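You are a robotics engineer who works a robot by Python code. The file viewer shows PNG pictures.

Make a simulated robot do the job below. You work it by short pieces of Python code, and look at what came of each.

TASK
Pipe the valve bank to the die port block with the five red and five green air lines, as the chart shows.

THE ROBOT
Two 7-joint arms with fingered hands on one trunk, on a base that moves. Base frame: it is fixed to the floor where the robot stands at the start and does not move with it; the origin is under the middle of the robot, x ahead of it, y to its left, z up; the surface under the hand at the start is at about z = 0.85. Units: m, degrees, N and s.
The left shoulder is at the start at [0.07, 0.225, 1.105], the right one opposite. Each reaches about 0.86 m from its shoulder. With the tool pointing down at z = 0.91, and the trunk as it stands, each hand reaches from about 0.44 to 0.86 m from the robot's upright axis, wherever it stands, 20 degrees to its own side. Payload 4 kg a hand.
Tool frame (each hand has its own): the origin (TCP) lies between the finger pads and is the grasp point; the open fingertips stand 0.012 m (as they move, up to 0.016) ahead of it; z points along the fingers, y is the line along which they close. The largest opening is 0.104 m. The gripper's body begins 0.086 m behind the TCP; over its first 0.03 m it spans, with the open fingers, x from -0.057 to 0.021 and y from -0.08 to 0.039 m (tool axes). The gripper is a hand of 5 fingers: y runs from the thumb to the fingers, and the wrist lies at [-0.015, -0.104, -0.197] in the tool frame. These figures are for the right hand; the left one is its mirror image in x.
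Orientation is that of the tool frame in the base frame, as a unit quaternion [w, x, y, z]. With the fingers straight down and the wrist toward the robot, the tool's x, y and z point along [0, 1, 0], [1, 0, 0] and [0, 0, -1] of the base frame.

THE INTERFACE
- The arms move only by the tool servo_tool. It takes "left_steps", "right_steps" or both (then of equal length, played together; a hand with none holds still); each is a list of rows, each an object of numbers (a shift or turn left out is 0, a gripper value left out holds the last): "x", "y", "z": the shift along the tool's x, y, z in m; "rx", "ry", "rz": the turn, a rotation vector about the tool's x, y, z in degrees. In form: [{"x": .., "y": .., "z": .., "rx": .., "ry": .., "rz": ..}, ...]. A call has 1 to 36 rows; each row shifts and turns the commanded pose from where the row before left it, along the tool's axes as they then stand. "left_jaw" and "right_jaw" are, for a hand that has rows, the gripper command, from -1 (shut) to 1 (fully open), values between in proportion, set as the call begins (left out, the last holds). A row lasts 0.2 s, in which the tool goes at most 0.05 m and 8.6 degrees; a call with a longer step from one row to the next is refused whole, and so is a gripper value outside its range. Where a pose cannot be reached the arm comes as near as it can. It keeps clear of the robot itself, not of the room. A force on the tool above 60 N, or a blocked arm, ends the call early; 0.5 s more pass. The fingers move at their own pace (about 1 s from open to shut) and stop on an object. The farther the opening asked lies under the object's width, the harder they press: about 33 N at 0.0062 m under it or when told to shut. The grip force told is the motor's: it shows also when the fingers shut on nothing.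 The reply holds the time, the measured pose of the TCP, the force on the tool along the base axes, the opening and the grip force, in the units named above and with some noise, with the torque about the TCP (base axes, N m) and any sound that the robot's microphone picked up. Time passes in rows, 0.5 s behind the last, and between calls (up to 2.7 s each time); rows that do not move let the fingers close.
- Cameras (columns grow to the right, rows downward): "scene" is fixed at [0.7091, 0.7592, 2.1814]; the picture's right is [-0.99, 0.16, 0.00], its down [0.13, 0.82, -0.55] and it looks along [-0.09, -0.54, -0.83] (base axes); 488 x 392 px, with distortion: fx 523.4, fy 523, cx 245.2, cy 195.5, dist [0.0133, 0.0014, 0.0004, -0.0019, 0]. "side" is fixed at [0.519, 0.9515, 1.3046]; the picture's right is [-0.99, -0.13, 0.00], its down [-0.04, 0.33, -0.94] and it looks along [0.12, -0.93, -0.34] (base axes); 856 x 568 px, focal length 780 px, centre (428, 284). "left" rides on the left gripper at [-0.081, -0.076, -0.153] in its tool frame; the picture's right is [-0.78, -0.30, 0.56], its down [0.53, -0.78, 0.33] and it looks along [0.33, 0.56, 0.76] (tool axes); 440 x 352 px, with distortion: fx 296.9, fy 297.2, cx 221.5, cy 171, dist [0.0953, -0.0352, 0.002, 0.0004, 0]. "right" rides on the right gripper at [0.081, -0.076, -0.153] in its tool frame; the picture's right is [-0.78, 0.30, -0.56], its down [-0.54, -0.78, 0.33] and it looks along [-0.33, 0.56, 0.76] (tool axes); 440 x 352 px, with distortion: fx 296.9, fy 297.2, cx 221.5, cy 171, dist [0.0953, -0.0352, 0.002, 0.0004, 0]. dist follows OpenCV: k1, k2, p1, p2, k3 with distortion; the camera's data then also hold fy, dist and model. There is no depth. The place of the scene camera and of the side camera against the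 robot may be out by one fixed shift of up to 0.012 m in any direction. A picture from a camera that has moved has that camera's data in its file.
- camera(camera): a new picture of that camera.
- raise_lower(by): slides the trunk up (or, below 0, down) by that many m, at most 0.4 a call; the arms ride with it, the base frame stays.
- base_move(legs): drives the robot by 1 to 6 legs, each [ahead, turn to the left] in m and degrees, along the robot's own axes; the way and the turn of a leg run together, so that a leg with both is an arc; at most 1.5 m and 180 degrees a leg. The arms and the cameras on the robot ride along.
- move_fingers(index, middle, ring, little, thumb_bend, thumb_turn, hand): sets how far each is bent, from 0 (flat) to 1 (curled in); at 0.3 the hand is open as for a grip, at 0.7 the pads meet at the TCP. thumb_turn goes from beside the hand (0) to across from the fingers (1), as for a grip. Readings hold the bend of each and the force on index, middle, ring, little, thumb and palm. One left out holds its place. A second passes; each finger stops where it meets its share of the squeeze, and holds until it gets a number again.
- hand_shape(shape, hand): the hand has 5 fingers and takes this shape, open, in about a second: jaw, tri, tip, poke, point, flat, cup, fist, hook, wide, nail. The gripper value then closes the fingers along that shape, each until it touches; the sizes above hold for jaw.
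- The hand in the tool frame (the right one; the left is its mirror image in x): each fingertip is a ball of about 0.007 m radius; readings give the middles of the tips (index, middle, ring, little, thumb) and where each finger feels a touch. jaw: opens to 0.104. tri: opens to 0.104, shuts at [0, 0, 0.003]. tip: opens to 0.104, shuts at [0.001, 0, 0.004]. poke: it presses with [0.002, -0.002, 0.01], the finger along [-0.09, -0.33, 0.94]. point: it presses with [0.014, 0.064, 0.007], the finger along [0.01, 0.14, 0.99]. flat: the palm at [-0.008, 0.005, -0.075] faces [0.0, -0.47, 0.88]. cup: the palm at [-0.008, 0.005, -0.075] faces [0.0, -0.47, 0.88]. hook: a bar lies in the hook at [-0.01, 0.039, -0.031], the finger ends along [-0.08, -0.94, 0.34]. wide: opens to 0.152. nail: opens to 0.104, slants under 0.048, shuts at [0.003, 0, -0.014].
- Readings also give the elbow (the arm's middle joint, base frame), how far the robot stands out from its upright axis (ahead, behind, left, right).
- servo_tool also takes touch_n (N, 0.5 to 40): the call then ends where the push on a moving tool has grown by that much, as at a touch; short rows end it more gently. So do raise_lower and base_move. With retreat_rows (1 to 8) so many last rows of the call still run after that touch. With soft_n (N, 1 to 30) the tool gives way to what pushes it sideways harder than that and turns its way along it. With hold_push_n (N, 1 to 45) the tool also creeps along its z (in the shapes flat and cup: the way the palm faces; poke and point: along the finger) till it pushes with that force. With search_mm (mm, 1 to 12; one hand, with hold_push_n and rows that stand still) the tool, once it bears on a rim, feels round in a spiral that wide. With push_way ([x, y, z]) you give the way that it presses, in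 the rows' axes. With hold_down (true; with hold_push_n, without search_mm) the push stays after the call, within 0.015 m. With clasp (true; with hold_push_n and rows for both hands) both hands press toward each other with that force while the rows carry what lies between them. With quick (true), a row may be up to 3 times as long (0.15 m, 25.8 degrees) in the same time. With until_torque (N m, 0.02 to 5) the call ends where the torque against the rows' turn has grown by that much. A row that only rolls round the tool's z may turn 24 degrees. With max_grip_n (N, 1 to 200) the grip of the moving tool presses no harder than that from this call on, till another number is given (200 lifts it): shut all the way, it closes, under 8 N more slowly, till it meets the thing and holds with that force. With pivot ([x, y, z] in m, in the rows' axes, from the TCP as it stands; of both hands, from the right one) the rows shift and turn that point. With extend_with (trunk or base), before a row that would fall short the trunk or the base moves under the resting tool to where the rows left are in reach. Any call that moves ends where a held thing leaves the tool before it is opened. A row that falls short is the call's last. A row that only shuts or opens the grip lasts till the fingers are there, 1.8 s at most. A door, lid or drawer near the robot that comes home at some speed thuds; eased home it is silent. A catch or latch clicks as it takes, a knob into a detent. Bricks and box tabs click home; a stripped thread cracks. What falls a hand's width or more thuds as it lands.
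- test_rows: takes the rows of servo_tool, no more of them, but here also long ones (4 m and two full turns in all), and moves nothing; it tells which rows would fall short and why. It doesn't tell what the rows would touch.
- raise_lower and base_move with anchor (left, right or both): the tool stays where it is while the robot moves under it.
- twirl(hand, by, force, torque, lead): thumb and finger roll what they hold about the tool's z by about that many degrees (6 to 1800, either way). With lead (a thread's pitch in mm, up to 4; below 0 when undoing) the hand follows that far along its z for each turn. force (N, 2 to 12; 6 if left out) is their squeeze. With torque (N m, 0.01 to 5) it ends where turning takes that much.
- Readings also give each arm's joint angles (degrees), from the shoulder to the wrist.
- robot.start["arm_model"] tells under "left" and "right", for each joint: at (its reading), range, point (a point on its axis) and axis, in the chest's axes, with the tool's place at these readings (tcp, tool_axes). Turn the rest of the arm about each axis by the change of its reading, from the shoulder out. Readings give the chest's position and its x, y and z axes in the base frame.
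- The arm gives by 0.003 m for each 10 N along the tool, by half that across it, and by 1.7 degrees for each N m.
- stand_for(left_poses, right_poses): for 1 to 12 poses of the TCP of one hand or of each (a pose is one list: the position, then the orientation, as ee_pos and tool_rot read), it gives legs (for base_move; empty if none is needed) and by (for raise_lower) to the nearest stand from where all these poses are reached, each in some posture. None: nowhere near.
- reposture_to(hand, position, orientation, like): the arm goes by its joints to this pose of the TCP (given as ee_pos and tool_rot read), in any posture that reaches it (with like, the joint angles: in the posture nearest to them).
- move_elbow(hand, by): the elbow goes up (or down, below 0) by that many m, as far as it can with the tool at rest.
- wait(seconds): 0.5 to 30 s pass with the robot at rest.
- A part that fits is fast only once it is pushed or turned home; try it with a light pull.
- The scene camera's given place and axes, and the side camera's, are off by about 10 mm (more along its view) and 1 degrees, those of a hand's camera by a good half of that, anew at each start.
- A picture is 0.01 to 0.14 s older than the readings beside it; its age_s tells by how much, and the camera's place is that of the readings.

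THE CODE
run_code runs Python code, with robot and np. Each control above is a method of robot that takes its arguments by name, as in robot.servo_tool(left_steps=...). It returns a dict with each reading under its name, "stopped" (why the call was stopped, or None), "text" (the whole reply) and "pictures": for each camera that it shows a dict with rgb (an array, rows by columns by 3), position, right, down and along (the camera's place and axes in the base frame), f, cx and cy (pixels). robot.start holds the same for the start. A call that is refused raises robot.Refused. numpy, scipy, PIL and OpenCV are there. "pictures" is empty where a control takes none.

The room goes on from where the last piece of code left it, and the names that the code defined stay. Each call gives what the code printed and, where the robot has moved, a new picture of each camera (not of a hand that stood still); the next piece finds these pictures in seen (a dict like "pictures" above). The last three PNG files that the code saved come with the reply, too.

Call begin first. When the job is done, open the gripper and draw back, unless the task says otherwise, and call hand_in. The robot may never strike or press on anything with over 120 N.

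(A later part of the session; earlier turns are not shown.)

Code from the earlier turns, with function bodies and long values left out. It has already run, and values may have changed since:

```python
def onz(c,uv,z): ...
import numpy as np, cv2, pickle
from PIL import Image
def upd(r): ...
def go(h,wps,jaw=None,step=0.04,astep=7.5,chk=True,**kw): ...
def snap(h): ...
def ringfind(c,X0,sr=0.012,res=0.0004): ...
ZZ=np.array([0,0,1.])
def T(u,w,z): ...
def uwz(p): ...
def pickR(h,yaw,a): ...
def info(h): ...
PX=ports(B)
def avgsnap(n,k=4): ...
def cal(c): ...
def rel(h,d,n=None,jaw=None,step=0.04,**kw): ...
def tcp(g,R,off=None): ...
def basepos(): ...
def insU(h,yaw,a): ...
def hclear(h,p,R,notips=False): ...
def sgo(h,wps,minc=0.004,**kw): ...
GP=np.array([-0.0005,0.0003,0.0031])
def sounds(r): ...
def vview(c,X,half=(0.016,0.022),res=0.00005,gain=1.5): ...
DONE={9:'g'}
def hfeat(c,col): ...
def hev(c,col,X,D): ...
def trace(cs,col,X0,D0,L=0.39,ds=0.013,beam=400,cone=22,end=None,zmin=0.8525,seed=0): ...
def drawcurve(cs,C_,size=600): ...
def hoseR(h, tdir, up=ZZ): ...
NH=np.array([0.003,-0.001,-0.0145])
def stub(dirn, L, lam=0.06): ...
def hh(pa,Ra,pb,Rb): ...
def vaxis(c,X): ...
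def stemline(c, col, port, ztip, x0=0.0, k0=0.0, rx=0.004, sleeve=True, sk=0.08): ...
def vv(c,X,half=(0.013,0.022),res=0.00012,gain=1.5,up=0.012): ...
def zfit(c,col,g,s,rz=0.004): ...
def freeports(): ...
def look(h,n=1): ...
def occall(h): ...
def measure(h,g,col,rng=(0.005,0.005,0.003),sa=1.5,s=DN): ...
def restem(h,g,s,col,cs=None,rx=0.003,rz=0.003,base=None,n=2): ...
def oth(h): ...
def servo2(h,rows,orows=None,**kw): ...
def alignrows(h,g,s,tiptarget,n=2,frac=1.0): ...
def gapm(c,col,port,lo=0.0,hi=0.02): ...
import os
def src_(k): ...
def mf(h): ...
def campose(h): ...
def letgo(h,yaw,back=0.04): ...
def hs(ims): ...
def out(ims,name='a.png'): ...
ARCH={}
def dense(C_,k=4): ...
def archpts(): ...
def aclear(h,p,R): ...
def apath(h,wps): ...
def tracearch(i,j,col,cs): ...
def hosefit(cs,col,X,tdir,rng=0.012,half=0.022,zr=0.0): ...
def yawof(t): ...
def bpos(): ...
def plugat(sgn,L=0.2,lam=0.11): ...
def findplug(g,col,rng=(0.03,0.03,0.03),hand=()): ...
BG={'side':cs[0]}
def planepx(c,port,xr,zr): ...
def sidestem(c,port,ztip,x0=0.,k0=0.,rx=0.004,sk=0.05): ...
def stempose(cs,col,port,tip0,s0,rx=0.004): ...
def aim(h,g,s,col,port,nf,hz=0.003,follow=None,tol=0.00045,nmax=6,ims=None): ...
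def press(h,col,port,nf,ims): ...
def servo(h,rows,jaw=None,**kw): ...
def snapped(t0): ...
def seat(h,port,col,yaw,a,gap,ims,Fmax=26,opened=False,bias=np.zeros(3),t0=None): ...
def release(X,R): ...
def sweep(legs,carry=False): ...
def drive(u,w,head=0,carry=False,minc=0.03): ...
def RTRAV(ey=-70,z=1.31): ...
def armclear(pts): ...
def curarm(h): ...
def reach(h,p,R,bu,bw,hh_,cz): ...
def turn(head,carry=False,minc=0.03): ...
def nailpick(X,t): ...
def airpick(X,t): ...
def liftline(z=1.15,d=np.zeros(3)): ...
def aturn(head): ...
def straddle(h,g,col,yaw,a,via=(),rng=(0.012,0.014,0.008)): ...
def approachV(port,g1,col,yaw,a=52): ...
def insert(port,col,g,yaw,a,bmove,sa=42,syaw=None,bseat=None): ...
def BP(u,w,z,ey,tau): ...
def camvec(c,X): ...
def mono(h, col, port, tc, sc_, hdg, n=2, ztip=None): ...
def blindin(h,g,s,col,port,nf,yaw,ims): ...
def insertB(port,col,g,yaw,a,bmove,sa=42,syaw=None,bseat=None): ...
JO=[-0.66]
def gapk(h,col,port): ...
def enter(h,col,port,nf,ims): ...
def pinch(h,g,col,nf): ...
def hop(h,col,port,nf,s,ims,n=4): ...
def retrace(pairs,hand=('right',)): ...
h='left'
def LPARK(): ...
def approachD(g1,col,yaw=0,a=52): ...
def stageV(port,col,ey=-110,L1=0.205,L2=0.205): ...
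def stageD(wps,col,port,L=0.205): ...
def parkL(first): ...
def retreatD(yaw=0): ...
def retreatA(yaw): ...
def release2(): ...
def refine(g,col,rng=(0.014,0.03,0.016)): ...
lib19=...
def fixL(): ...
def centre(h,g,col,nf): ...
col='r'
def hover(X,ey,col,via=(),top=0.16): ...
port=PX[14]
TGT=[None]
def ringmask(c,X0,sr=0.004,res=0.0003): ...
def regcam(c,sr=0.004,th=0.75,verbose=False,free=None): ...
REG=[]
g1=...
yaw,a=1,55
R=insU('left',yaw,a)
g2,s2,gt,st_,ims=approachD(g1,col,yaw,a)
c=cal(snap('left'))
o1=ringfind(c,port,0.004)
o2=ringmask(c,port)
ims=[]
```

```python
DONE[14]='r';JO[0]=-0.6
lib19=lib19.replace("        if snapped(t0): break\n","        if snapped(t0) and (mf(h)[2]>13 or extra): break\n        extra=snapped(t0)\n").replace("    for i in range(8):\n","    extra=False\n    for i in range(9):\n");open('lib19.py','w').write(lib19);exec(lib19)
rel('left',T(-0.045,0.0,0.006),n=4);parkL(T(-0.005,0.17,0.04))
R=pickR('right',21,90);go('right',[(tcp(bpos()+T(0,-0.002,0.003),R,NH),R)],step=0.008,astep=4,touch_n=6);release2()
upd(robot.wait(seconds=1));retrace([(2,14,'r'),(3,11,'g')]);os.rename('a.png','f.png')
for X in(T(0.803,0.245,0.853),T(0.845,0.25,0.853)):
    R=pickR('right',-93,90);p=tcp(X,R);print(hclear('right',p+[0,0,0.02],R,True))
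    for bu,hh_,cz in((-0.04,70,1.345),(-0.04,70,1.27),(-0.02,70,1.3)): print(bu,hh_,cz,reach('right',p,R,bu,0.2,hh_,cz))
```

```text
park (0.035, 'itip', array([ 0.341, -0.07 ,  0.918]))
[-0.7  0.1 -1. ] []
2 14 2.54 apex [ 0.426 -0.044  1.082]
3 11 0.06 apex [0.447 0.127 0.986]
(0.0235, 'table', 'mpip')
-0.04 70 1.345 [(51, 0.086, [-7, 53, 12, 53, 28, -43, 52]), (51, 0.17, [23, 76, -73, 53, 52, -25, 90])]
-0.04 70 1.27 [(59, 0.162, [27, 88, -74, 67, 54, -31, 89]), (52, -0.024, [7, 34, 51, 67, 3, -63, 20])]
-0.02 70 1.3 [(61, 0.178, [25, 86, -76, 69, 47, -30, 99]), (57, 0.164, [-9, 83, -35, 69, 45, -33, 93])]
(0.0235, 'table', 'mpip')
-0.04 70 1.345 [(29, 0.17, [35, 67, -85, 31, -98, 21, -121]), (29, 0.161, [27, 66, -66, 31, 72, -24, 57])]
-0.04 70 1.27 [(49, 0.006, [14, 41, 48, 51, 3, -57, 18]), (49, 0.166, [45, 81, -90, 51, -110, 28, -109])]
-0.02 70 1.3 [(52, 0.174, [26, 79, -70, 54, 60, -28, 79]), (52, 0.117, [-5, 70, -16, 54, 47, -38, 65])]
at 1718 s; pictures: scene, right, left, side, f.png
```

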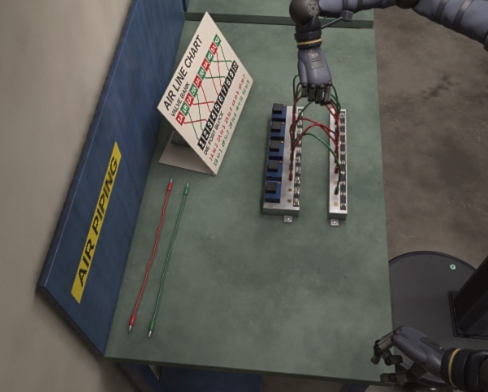

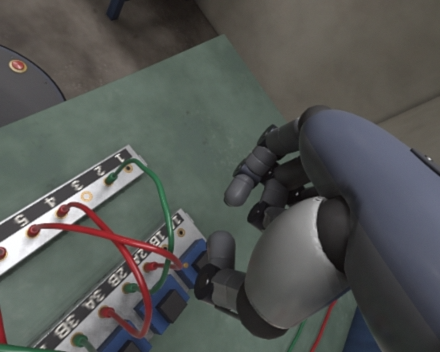

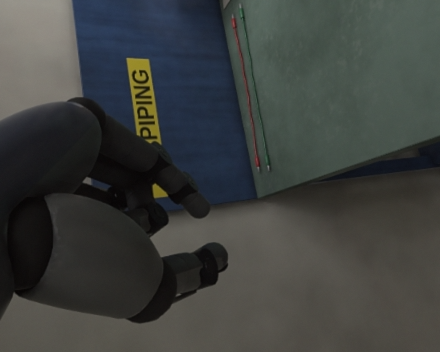

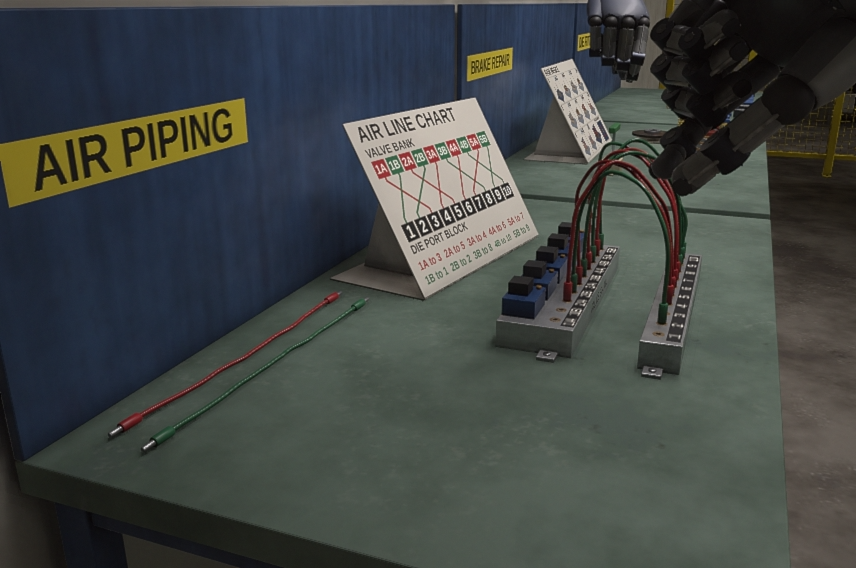

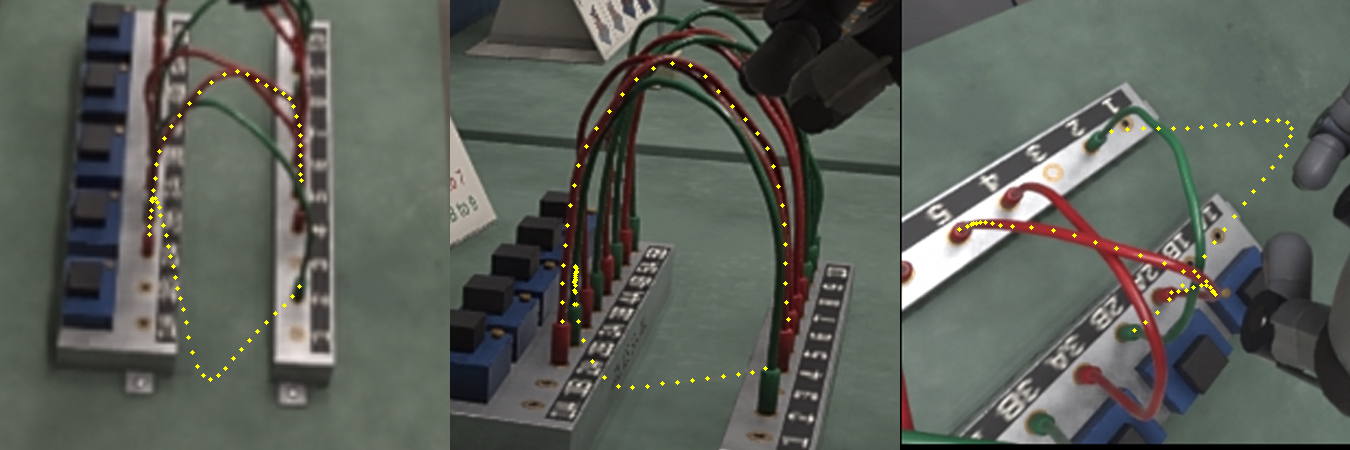

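```python
cs=[cal(avgsnap('scene')),cal(avgsnap('side',2)),cal(snap('right'))]
Cv,sc_=trace(cs,'g',PX[11]+[0,0,0.029],ZZ,L=0.40,end=PX[3]+[0,0,0.029]);print(sc_,np.round(uwz(Cv[::4]),3))
if sc_>1: ARCH[3]=Cv[::-1]
print([np.round(uwz(onz(cs[2],uv,0.0)),2) for uv in((245,10),(268,58),(296,112))])
Image.fromarray(drawcurve(cs,Cv,400)).save('f.png')
```

```text
1.8164675181604364 [[ 0.341  0.044  0.919]
 [ 0.342  0.042  0.971]
 [ 0.353  0.03   1.019]
 [ 0.381  0.014  1.058]
 [ 0.42  -0.012  1.075]
 [ 0.457 -0.039  1.056]
 [ 0.473 -0.046  1.009]
 [ 0.477 -0.038  0.958]]
[array([-0.23,  2.18,  0.  ]), array([0.18, 2.06, 0.  ]), array([0.65, 1.95, 0.  ])]
at 1718 s; pictures: f.png
```

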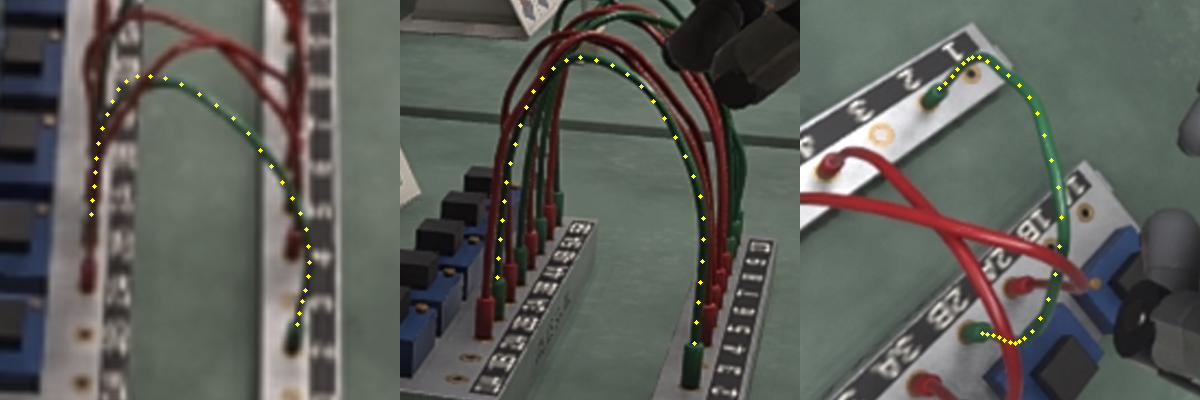

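```python
sgo('right',[RTRAV(-60,1.25)]);drive(-0.035,0.20,72);r=upd(robot.raise_lower(by=-0.04));print(r['stopped'],uwz(r['chest position']))
col='g';X3,t3=hover(T(0.8025,0.249,0.853),-93,col,via=[(T(0.52,0.42,1.18),pickR('right',-40,90)),(T(0.68,0.30,1.10),pickR('right',-80,90))],top=0.13);info('right')
```

```text
sweep (0.182, 'arch')
base [[0.0, 40.08], [0.11, 0.0], [0.0, 31.6]] (array([-0.0366,  0.2011]), 72.8211980975926) None []
None [-0.0336  0.2026  1.3071]
(0.286, 'wrist', array([0.476, 0.002, 0.996]))
arm clearance 0.196
both [0.804  0.2489 0.8535] -91.0 0.49 | flat [0.8043 0.2489 0.853 ] -91.0 0.5
right uwz [0.8015 0.2473 0.889 ] q [101.3, 94.5, -146.7, 70.7, 52.0, -31.6, 90.1] elb [0.513  0.0954 1.292 ] F [-0.2, 0.0, -0.4] w 0.0227 ff [0.1, 0.1, 0.1, 0.1, 0.0, 0.0] chest [-0.0349  0.2037  1.3123]
at 1735 s; pictures: scene, right, left, side, e.png
```

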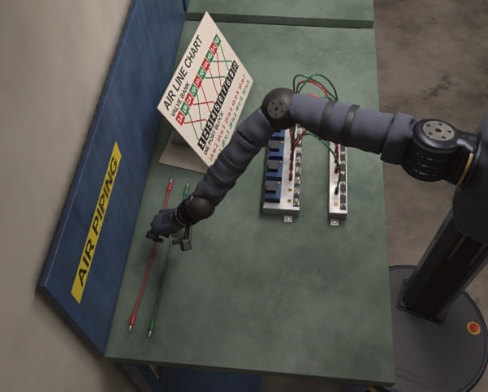

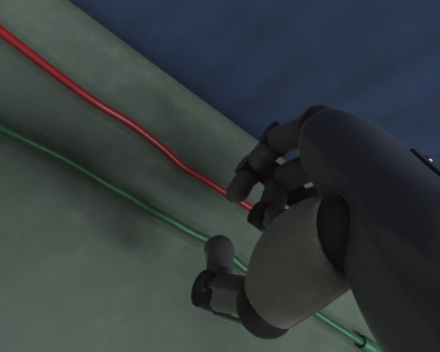

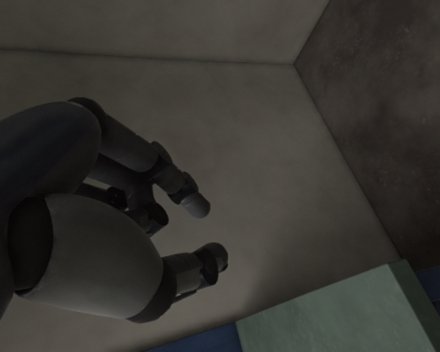

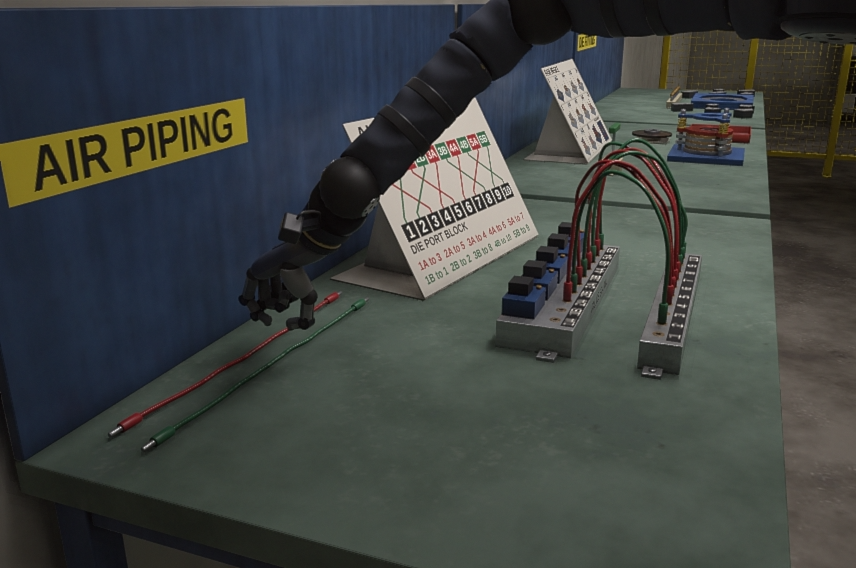

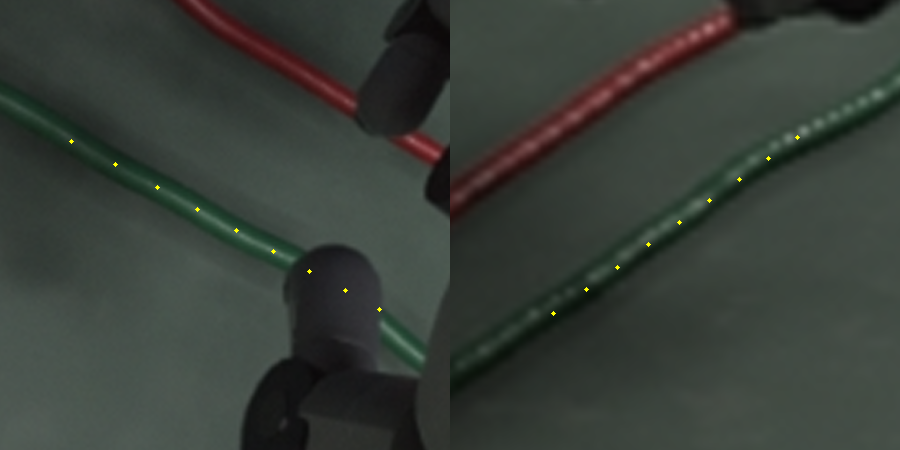

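```python
r=upd(robot.move_elbow(hand='right',by=-0.035));info('right');print(curarm('right'))
nailpick(X3,t3);os.rename('a.png','f.png');r=rel('right',T(-0.01,0,0.06),step=0.012);info('right')
```

```text
right uwz [0.8015 0.2471 0.8887] q [101.3, 94.5, -146.8, 70.8, 52.0, -31.6, 90.2] elb [0.513  0.0954 1.292 ] F [-0.6, 0.0, 0.5] w 0.0227 ff [0.0, 0.0, 0.0, 0.0, 0.0, 0.0] chest [-0.0348  0.2039  1.3123]
0.196
STOPPED: stopped in row 6 (right hand): the force on the tool changed by as much as was asked; the comma
down [0.804  0.2495 0.8581] [ 0.02 -0.28  2.03]
0.0002 [-0.11  0.11 -0.26] []
right uwz [0.7951 0.2482 0.9286] q [81.8, 100.3, -119.7, 77.8, 53.0, -36.6, 82.5] elb [0.5048 0.0676 1.3051] F [-0.7, 0.3, -1.3] w 0.0002 ff [0.0, 0.0, 0.0, 0.0, 0.0, 0.1] chest [-0.0346  0.2036  1.3104]
at 1746 s; pictures: scene, right, side, f.png
```

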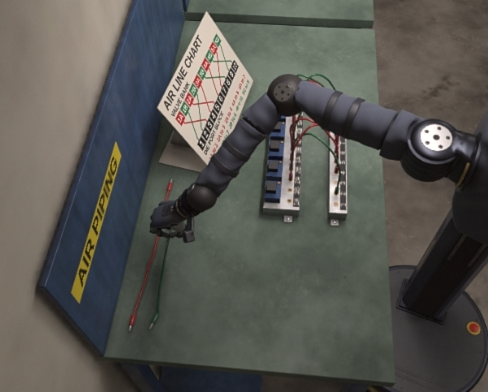

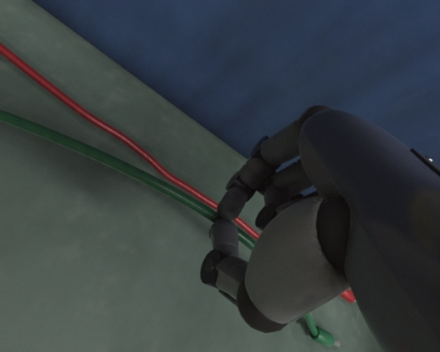

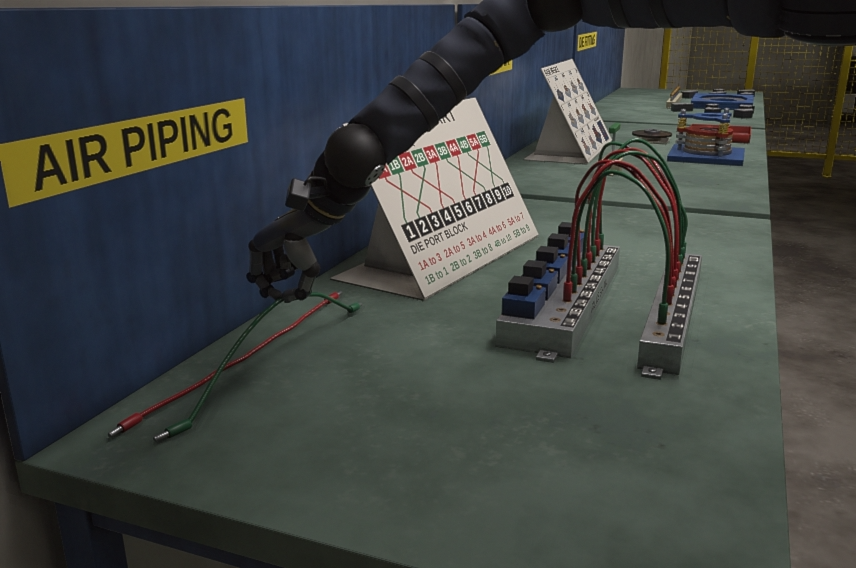

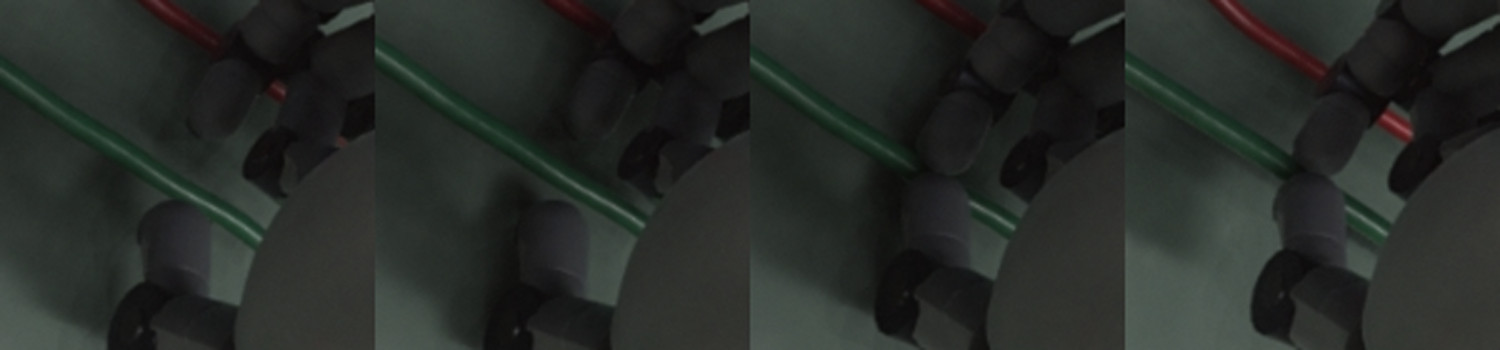

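```python
def homebase(u=-0.12):
    aturn(0);b,th=basepos();r=upd(robot.base_move(legs=[[float(u-b[0]),0]],anchor='right'));print(basepos(),r['stopped'],sounds(r))
    dz=1.345-r['chest position'][2]
    if abs(dz)>0.01: r=upd(robot.raise_lower(by=float(dz),anchor='right'));print(r['stopped'],r['chest position'][2],uwz(bpos()))
sgo('right',[BP(0.77,0.27,1.07,-91,0),BP(0.68,0.31,1.13,-85,0),BP(0.58,0.32,1.16,-75,3)],step=0.013,astep=3);info('right')
homebase();sgo('left',[LPARK()])
port=PX[1];g1,s1=stageV(port,col,L1=0.198,L2=0.212);g1,im0=refine(T(0.468,uwz(port)[1]+0.052,0.995),col);out([im0],'e.png')
```

```text
right uwz [0.5816 0.3181 1.1446] q [88.3, 123.0, -82.5, 132.7, 61.1, -77.8, 71.4] elb [ 0.4299 -0.0355  1.315 ] F [0.2, -0.6, -0.4] w 0.0002 ff [0.0, 0.0, 0.1, 0.1, 0.0, 0.0] chest [-0.0346  0.2036  1.3103]
aturn (array([-0.037 ,  0.2012]), 1.2211980975925947) None [] [0.5759 0.335  1.1591] 0.178
(array([-0.1167,  0.1976]), 1.3211980975925943) None []
None 1.3421 [0.5789 0.3357 1.1574]
(0.192, 'lmcp', array([ 0.42 , -0.012,  1.075]))
1 [0.5756 0.3764 1.0455] [0.5866 0.3844 1.0585] 1.03 [ 0.0716  0.1745 -0.0869] chord 0.202
-1 [0.4759 0.1022 0.9754] [0.4734 0.0737 0.9844] 0.52 [-0.0417 -0.1362 -0.161 ] chord 0.205
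refined [0.47   0.0908 0.988 ] 0.74 [-0.045  -0.1191 -0.1574]
at 1777 s; pictures: scene, right, left, side, d.png, e.png
```

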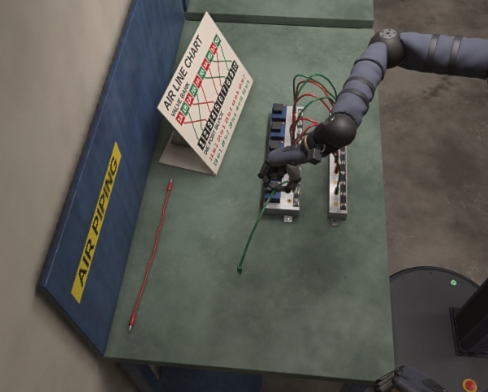

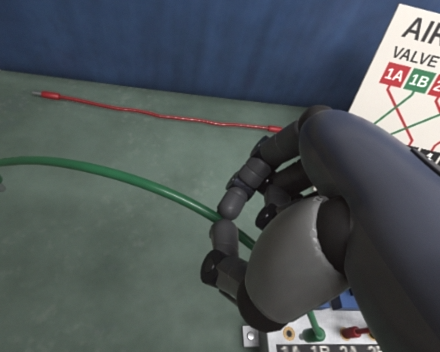

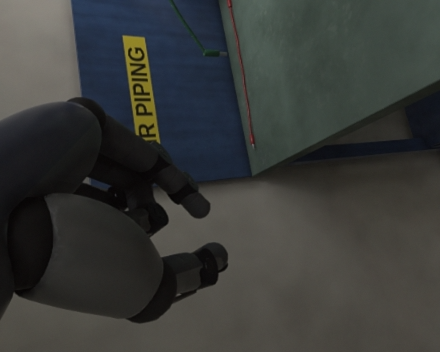

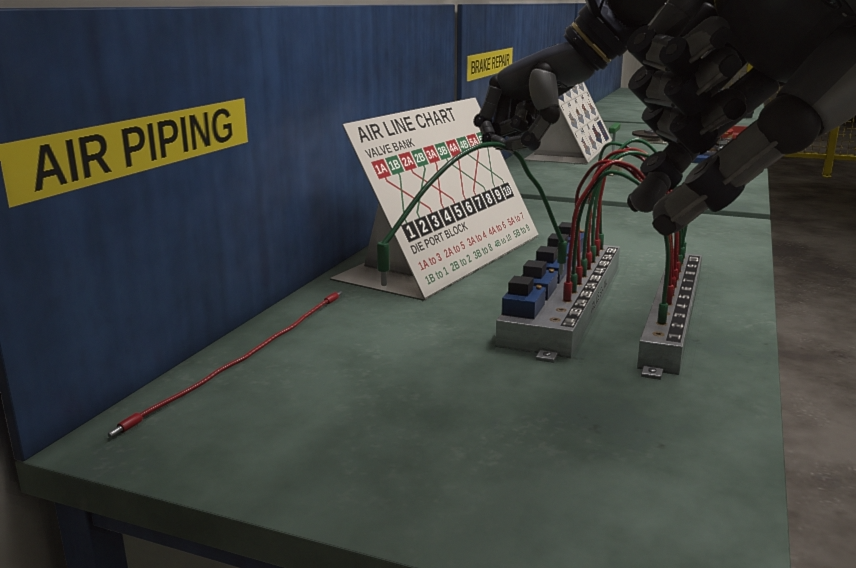

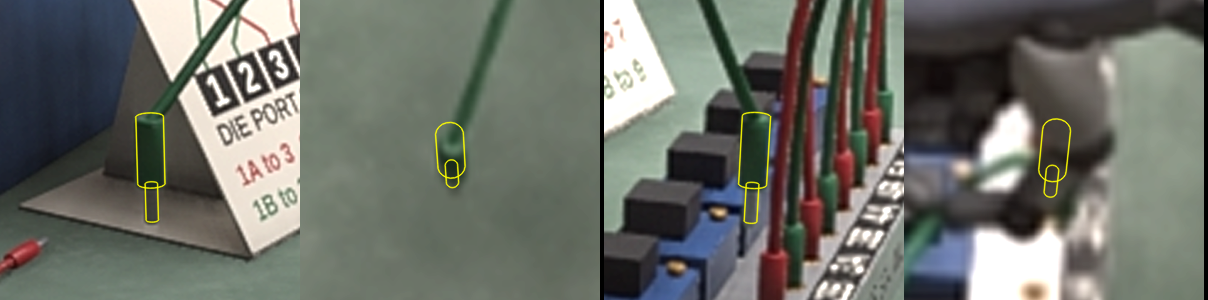

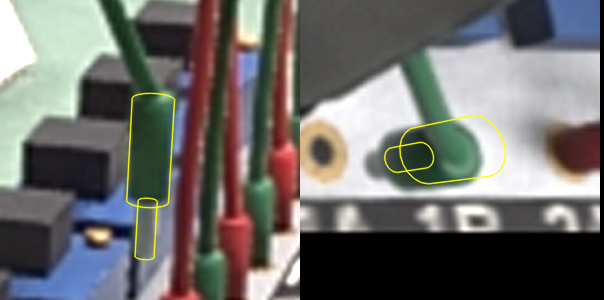

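```python
g1=T(0.4685,0.097,0.990);yaw,a=-22,51;TGT[0]=1
g2,s2,gt,st_,ims=approachV(port,g1,col,yaw,a);out(ims,'c.png');info('left')
ok,gap=insert(port,col,g2,yaw,a,lambda e:e+T(-0.002,-0.012,-0.004),syaw=-26)
```

```text
arch clearance (0.012, 'rpip', array([0.476, 0.007, 0.978]))
  t 1785.9 sleeve [0.4711 0.0506 0.9458] [-0.0011  0.0315] tool [0.0193 0.0217 0.0327] 0.36 [129, 49] 0.81
  restem [0.4692 0.0529 0.9465] [(0.9, -0.03, 3.698), (-1.1, -0.01, 0.113)]
  t 1788.8 sleeve [0.4695 0.053  0.9477] [0.0041 0.034 ] n,y,s: -0.0001 0.0016 -0.0015 [(0.45, -0.03, 3.561), (0.4, -0.01, 0.058)]
  t 1790.4 sleeve [0.4697 0.0525 0.9471] [0.0026 0.0227] n,y,s: 0.0006 0.0007 0.0001 [(-0.15, -0.02, 3.541), (0.1, -0.01, 0.056)]
left uwz [0.4669 0.0553 0.9495] q [70.8, 6.5, -110.7, 70.7, 37.5, -4.3, -22.2] elb [0.2588 0.4547 1.2324] F [-0.6, 1.0, -0.4] w 0.0252 ff [0.0, 0.0, 0.1, 0.0, 0.0, 0.0] chest [-0.1161  0.2017  1.3459]
  pinched t 1792.4 [3.6, 0.0, 0.0, 0.0, 3.6, 0.1] 0.0112 noff 0.0013 [0.4717 0.0517 0.9463] [0.0117 0.1013] [(3.3, -0.08, 2.558), (2.8, -0.02, 0.052)] goff -0.0007
  t 1793.8 tip [-0.13 -1.39  2.52] s [ 0.03  -0.004] noff 0.0013 [(-1.05, -0.02, 2.541), (-0.4, -0.03, 0.028)]
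  t 1795.3 tip [-1.77 -2.95  2.13] s [-0.01  -0.092] noff 0.0021 [(-3.31, 0.07, 2.343), (-2.32, 0.02, 0.04)]
  t 1796.9 tip [ 0.28 -1.58  2.7 ] s [-0.003 -0.03 ] noff 0.001 [(-0.88, 0.02, 2.566), (-0.03, 0.01, 0.03)]
  t 1797.6 tip [-1.14  0.54  2.49] s [-0.003 -0.03 ] noff 0.0008 [(-0.46, 0.02, 2.605), (-1.01, 0.01, 0.03)]
  clear (0.0252, 'vb', 'ipip') (0.011, 'rpip', array([0.477, 0.008, 0.965]))
STOPPED: stopped in row 5 (left hand): the force on the tool changed by as much as was asked; the comman
  enter t 1799.2 gap 0.0164 est 0.0151 [ 0.1 -0.8  1.3] 0.0014
  miss [-1.07  0.77 -0.  ] [-0.03   0.006] [(-0.25, 0.01, 2.688), (-0.9, 0.05, 0.025)] noff 0.0014
STOPPED: stopped in row 8 (left hand): the force on the tool changed by as much as was asked; the comman
  enter t 1802.9 gap 0.0118 est 0.0103 [-0.1 -0.7  0.5] 0.0018
  press 1804.3 gap 0.0109 [-0.88 -0.66  5.71] [12.5, 0.0, 0.1, 0.0, 11.5, 0.0] 0.0006 []
  press 1805.0 gap 0.0071 [-1.35  0.57  4.69] [12.1, 0.1, 0.0, 0.0, 11.7, 0.0] 0.0007 []
  press 1805.9 gap 0.0068 [-1.68  1.94  9.52] [12.4, 0.0, 0.0, 0.0, 12.7, 0.0] 0.0008 []
  shoulder err [ 0.4 -0.3 -0.3] shut [0.5, 0.0, 0.1, 0.0, 0.0, 0.1] 0.0 [-0.2   0.59  0.89] noff None
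   1811.1 [-0.9 -0.3 39.1] gap 0.0063 [-0.2  0.8  9.4] [2.3, 0.1, 0.0, 0.0, 0.2, 0.0] 0.0 []
   1812.6 [-0.4 -1.2 37.2] gap 0.0055 [-1.1  1.3 15. ] [3.7, 0.1, 0.1, 0.0, 1.0, 0.0] 0.0 []
   1814.1 [-0.8 -1.1 35.9] gap 0.0050 [-1.4  1.7 18.7] [6.2, 0.0, 0.0, 0.2, 1.6, 0.0] 0.0 []
   1815.0 [-1.7  0.  31.7] gap 0.0016 [-1.   2.4 14.9] [5.9, 0.1, 0.0, 0.0, 0.8, 0.1] 0.0 ['heard: snap']
  seat True gap 0.0014
at 1818 s; pictures: scene, right, left, side, c.png, b.png, a.png
```

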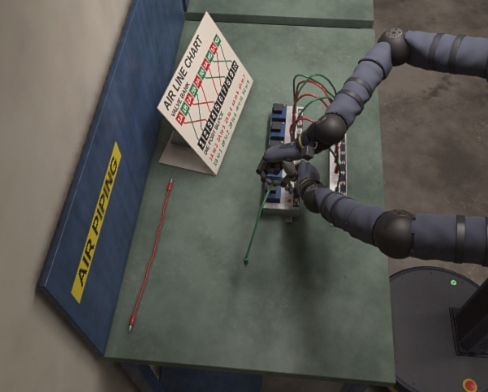

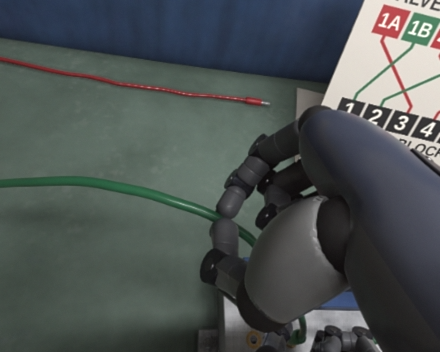

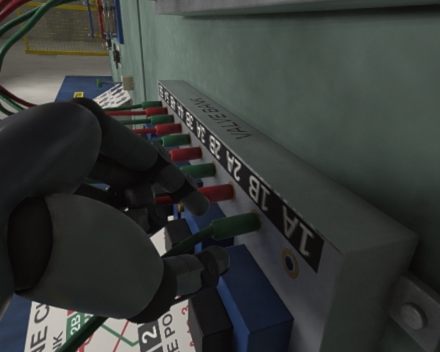

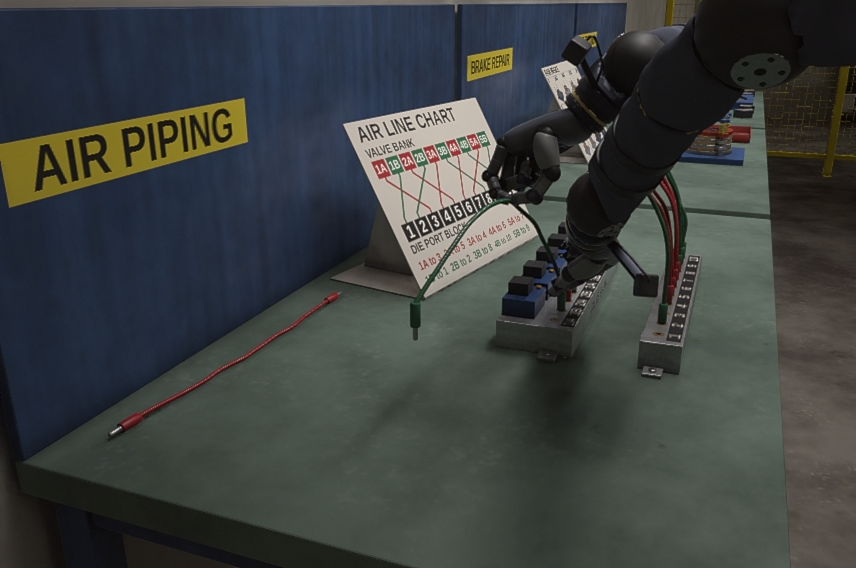

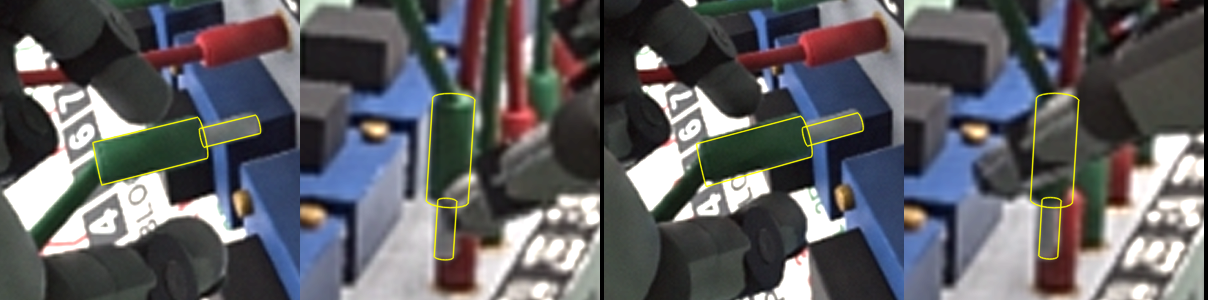

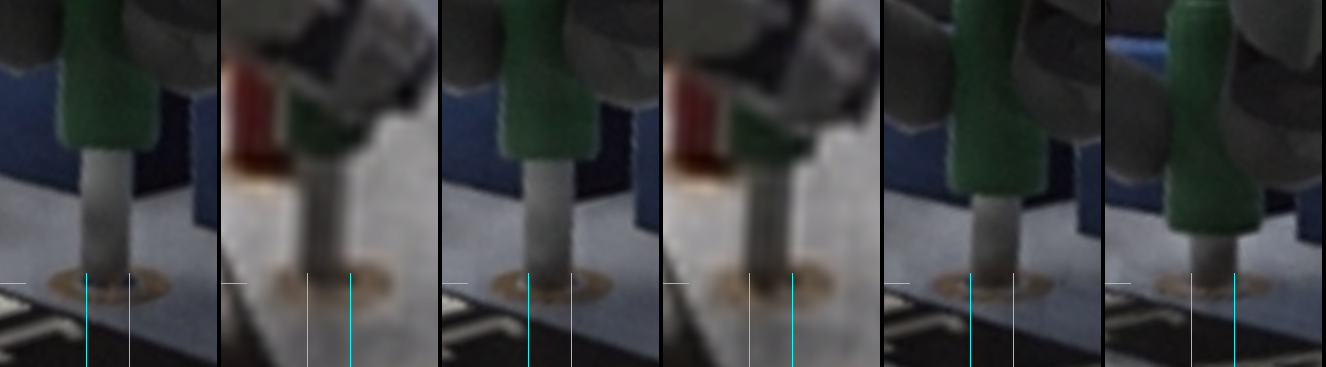

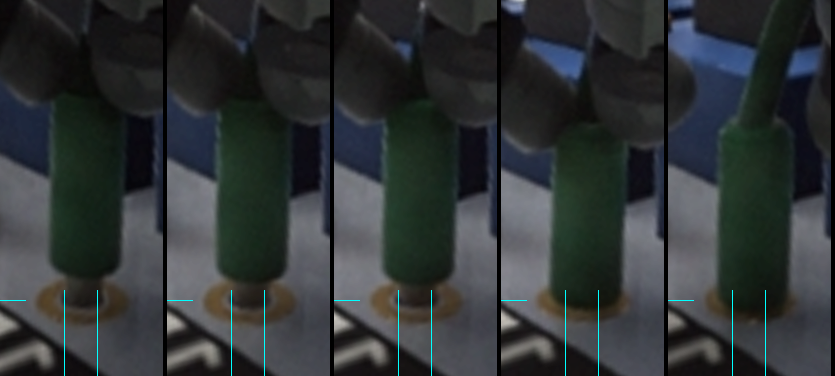

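```python
DONE[1]='g';TGT[0]=10
def LPARK():
    b,th=basepos();return T(b[0]+0.42,b[1]+0.47,1.25),insU('left',25,40)
retreatA(-26);BG['side']=cal(avgsnap('side',4));port=PX[10];print(uwz(bpos()),uwz(port))
g1=stageD([BP(0.50,0.10,1.08,-60,22),BP(0.478,0.072,1.082,-18,12),BP(0.478,0.068,1.082,-6,3)],col,port,0.212)
```

```text
park (0.033, 'imcp', array([0.342, 0.041, 0.977]))
[0.5255 0.1412 1.0677] [0.3413 0.0817 0.8903]
(0.061, 'tip_', array([ 0.463, -0.02 ,  1.048]))
B [0.479  0.0682 1.0816] [-0.37  0.08 -0.07] [0.3181 0.0851 0.9456] [0.3131 0.0776 0.9436] 0.71 rel port [-0.0282 -0.0041  0.0533] chord 0.207
at 1836 s; pictures: scene, right, left, side, d.png
```

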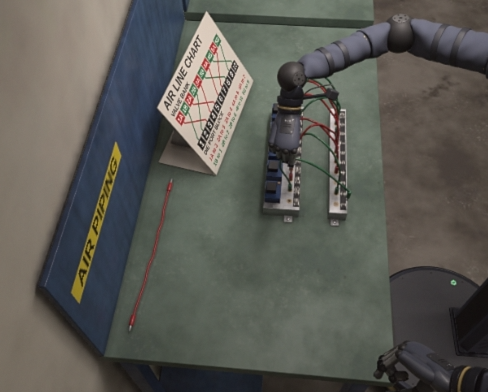

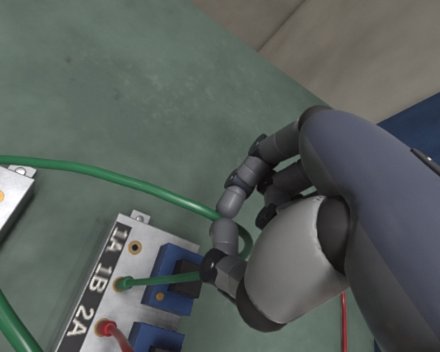

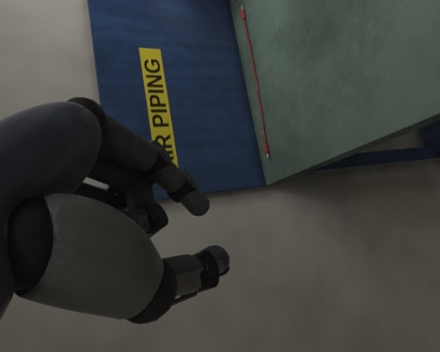

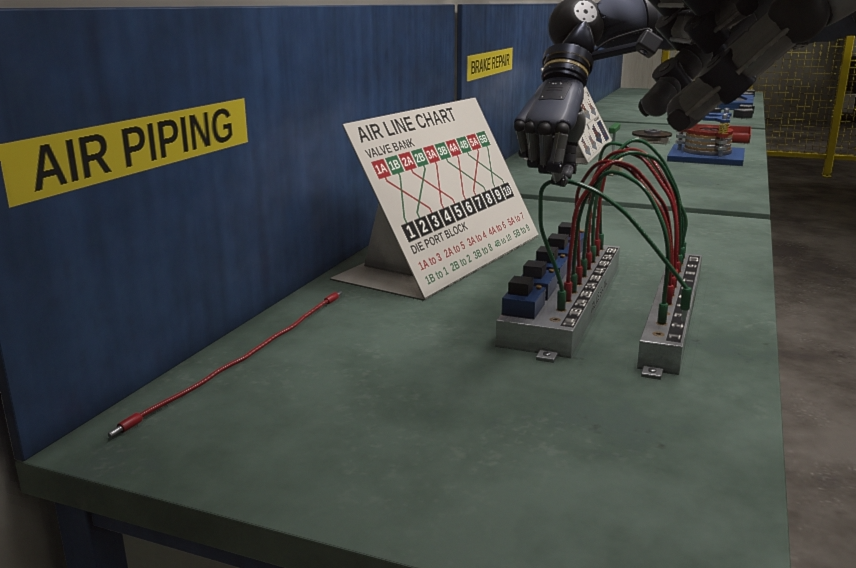

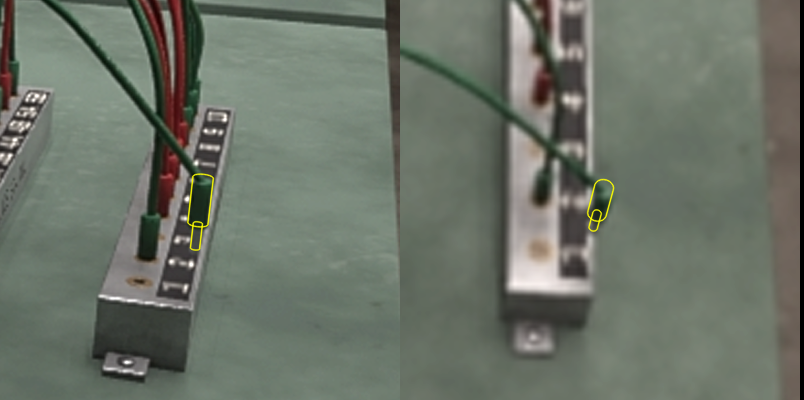

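```python
print(port, col, h, g1, TGT, JO)
yaw,a=0,52
g2,s2,gt,st_,ims=approachD(g1,col,yaw,a)
print(g2,s2,gt,st_)
```

```text
[ 0.351  -0.0028  0.8903] g left [0.3226 0.     0.9436] [10] [-0.6]
  arch clearance (0.023, 'rpip', array([0.342, 0.041, 0.98 ]))
  t 1841.7 sleeve [0.3132 0.079  0.942 ] [-0.0006  0.0106] tool [0.0192 0.0173 0.0403] 0.47 [125, 68] 0.93
  restem [0.3134 0.0789 0.9421] [(0.25, -0.01, 4.105), (0.3, -0.0, 0.044)]
  t 1843.9 sleeve [0.3134 0.0793 0.9421] [-0. -0.] n,y,s: -0.0015 0.0003 -0.0008 [(0.4, 0.0, 4.427), (0.0, 0.0, 0.045)]
  t 1844.4 sleeve [0.3134 0.0793 0.9419] [-0. -0.] n,y,s: -0.0004 -0.0001 -0.0001 [(-0.05, 0.0, 4.367), (-0.0, 0.0, 0.048)]
[0.3233 0.0016 0.9419] [-0. -0. -1.] [-0.0007  0.0002  0.0027] [-0.7884  0.0023  0.615 ]
at 1844 s; pictures: scene, left, side
```

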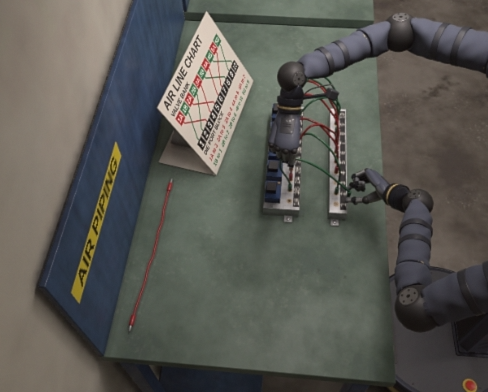

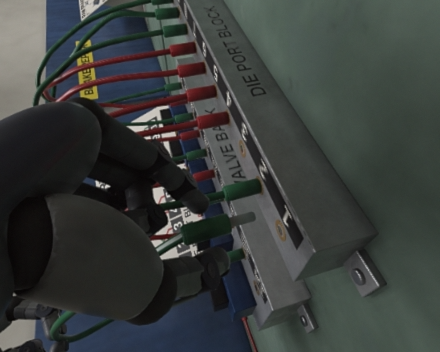

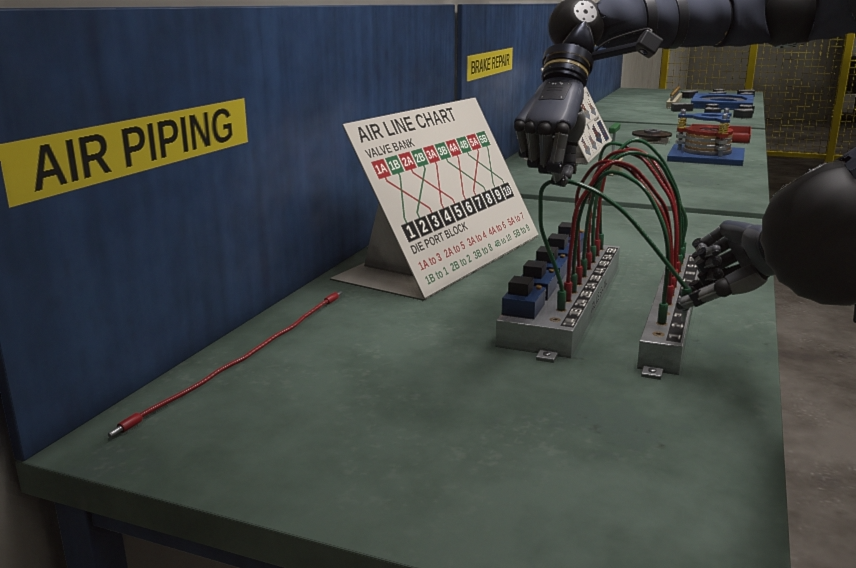

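```python
ok,gap=insert(port,col,g2,yaw,a,lambda e:T(-0.008,0,-0.016),bseat=T(-0.010,0,0.002))
print(ok,gap)
```

```text
pinched t 1846.4 [5.6, 0.0, 0.1, 0.0, 5.7, 0.0] 0.0051 noff -0.0009 [0.3136 0.079  0.9416] [0.0043 0.0694] [(1.75, -0.07, 3.346), (0.4, -0.01, 0.045)] goff -0.0000
  t 1847.8 tip [0.29 0.14 3.41] s [0.001 0.014] noff 0.0003 [(0.25, -0.01, 3.404), (0.3, -0.0, 0.035)]
  clear (0.0278, 'die', 'ipip') (-0.0, 'rpip', array([0.341, 0.043, 0.964]))
STOPPED: stopped in row 9 (left hand): the force on the tool changed by as much as was asked; the comman
  enter t 1850.0 gap 0.0107 est 0.0108 [-0.7  0.1  0.3] -0.0003
  press 1851.4 gap 0.0107 [-0.19  0.48  3.38] [13.1, 0.0, 0.0, 0.0, 13.8, 0.1] -0.0001 []
  press 1852.1 gap 0.0063 [-0.02 -0.08  3.22] [13.3, 0.1, 0.0, 0.0, 13.3, 0.0] -0.0 []
  shoulder err [-0.3 -0.  -0.3] shut [2.3, 0.0, 0.1, 0.0, 1.3, 0.0] 0.0002 [ 0.03 -0.09  0.89] noff -0.0012
   1858.1 [ 0.6 -0.2 38. ] gap 0.0058 [ 0.  -0.1  7.5] [3.7, 0.0, 0.0, 0.0, 2.6, 0.0] 0.0002 []
   1858.8 [ 1.1 -0.9 36. ] gap 0.0049 [ 0.2  0.2 11.8] [5.2, 0.0, 0.0, 0.0, 3.9, 0.0] 0.0002 []
   1859.7 [ 1.2 -0.8 33.1] gap 0.0018 [-0.5  0.8 13.4] [6.3, 0.1, 0.1, 0.0, 3.7, 0.0] 0.0002 ['heard: snap']
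  seat True gap 0.0004
True 0.00036874501556961696
at 1862 s; pictures: scene, right, left, side, b.png, a.png
```

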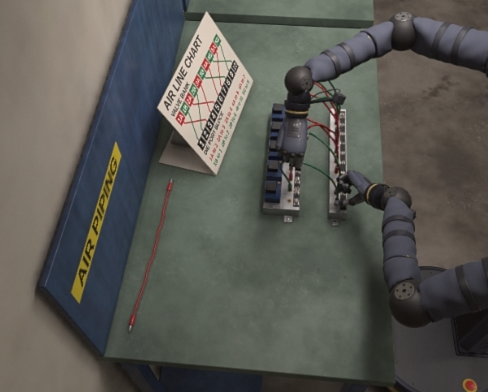

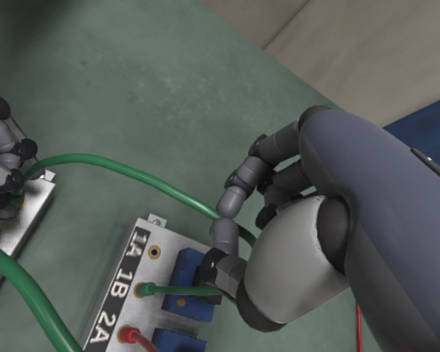

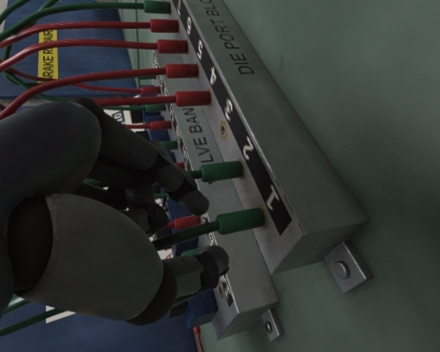

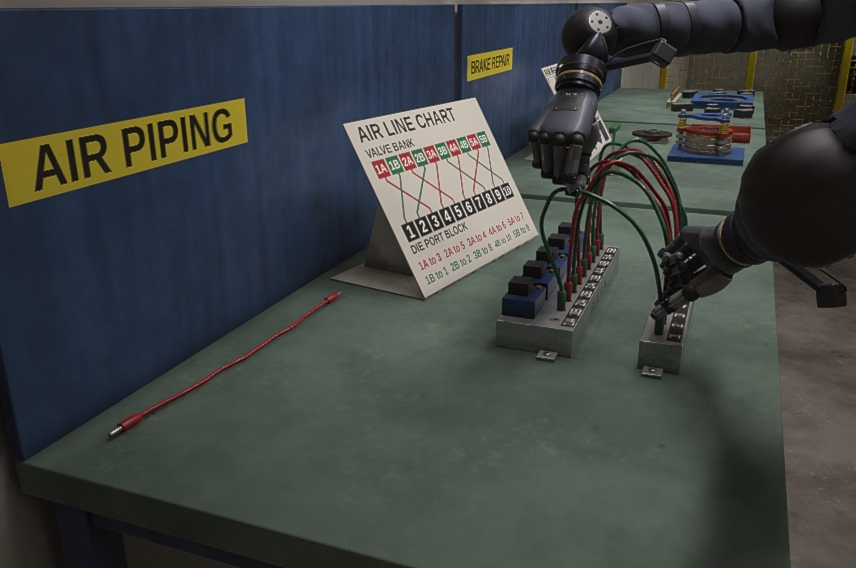

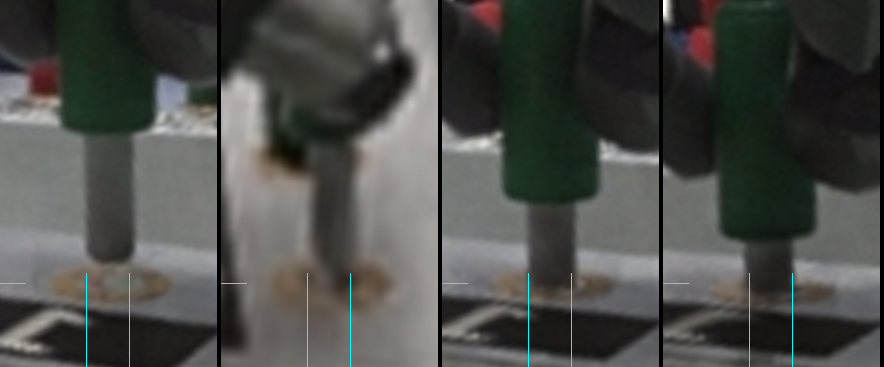

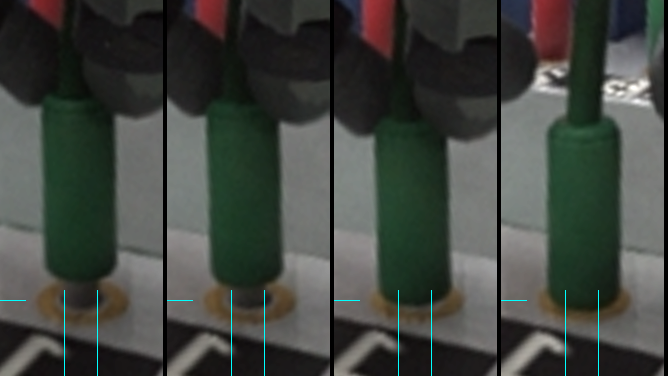

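```python
DONE[10]='g'; retreatD(); release(T(0.43,0.048,1.070),pickR('right',-10,90)); retrace([(1,10,'g')])
```

```text
park (0.032, 'itip', array([0.341, 0.082, 0.918]))
B force [0.1 0.  0.8]
[-0.4  0.1  0.4] []
1 10 2.06 apex [0.447 0.061 1.078]
at 1873 s; pictures: scene, right, left, side, a.png
```

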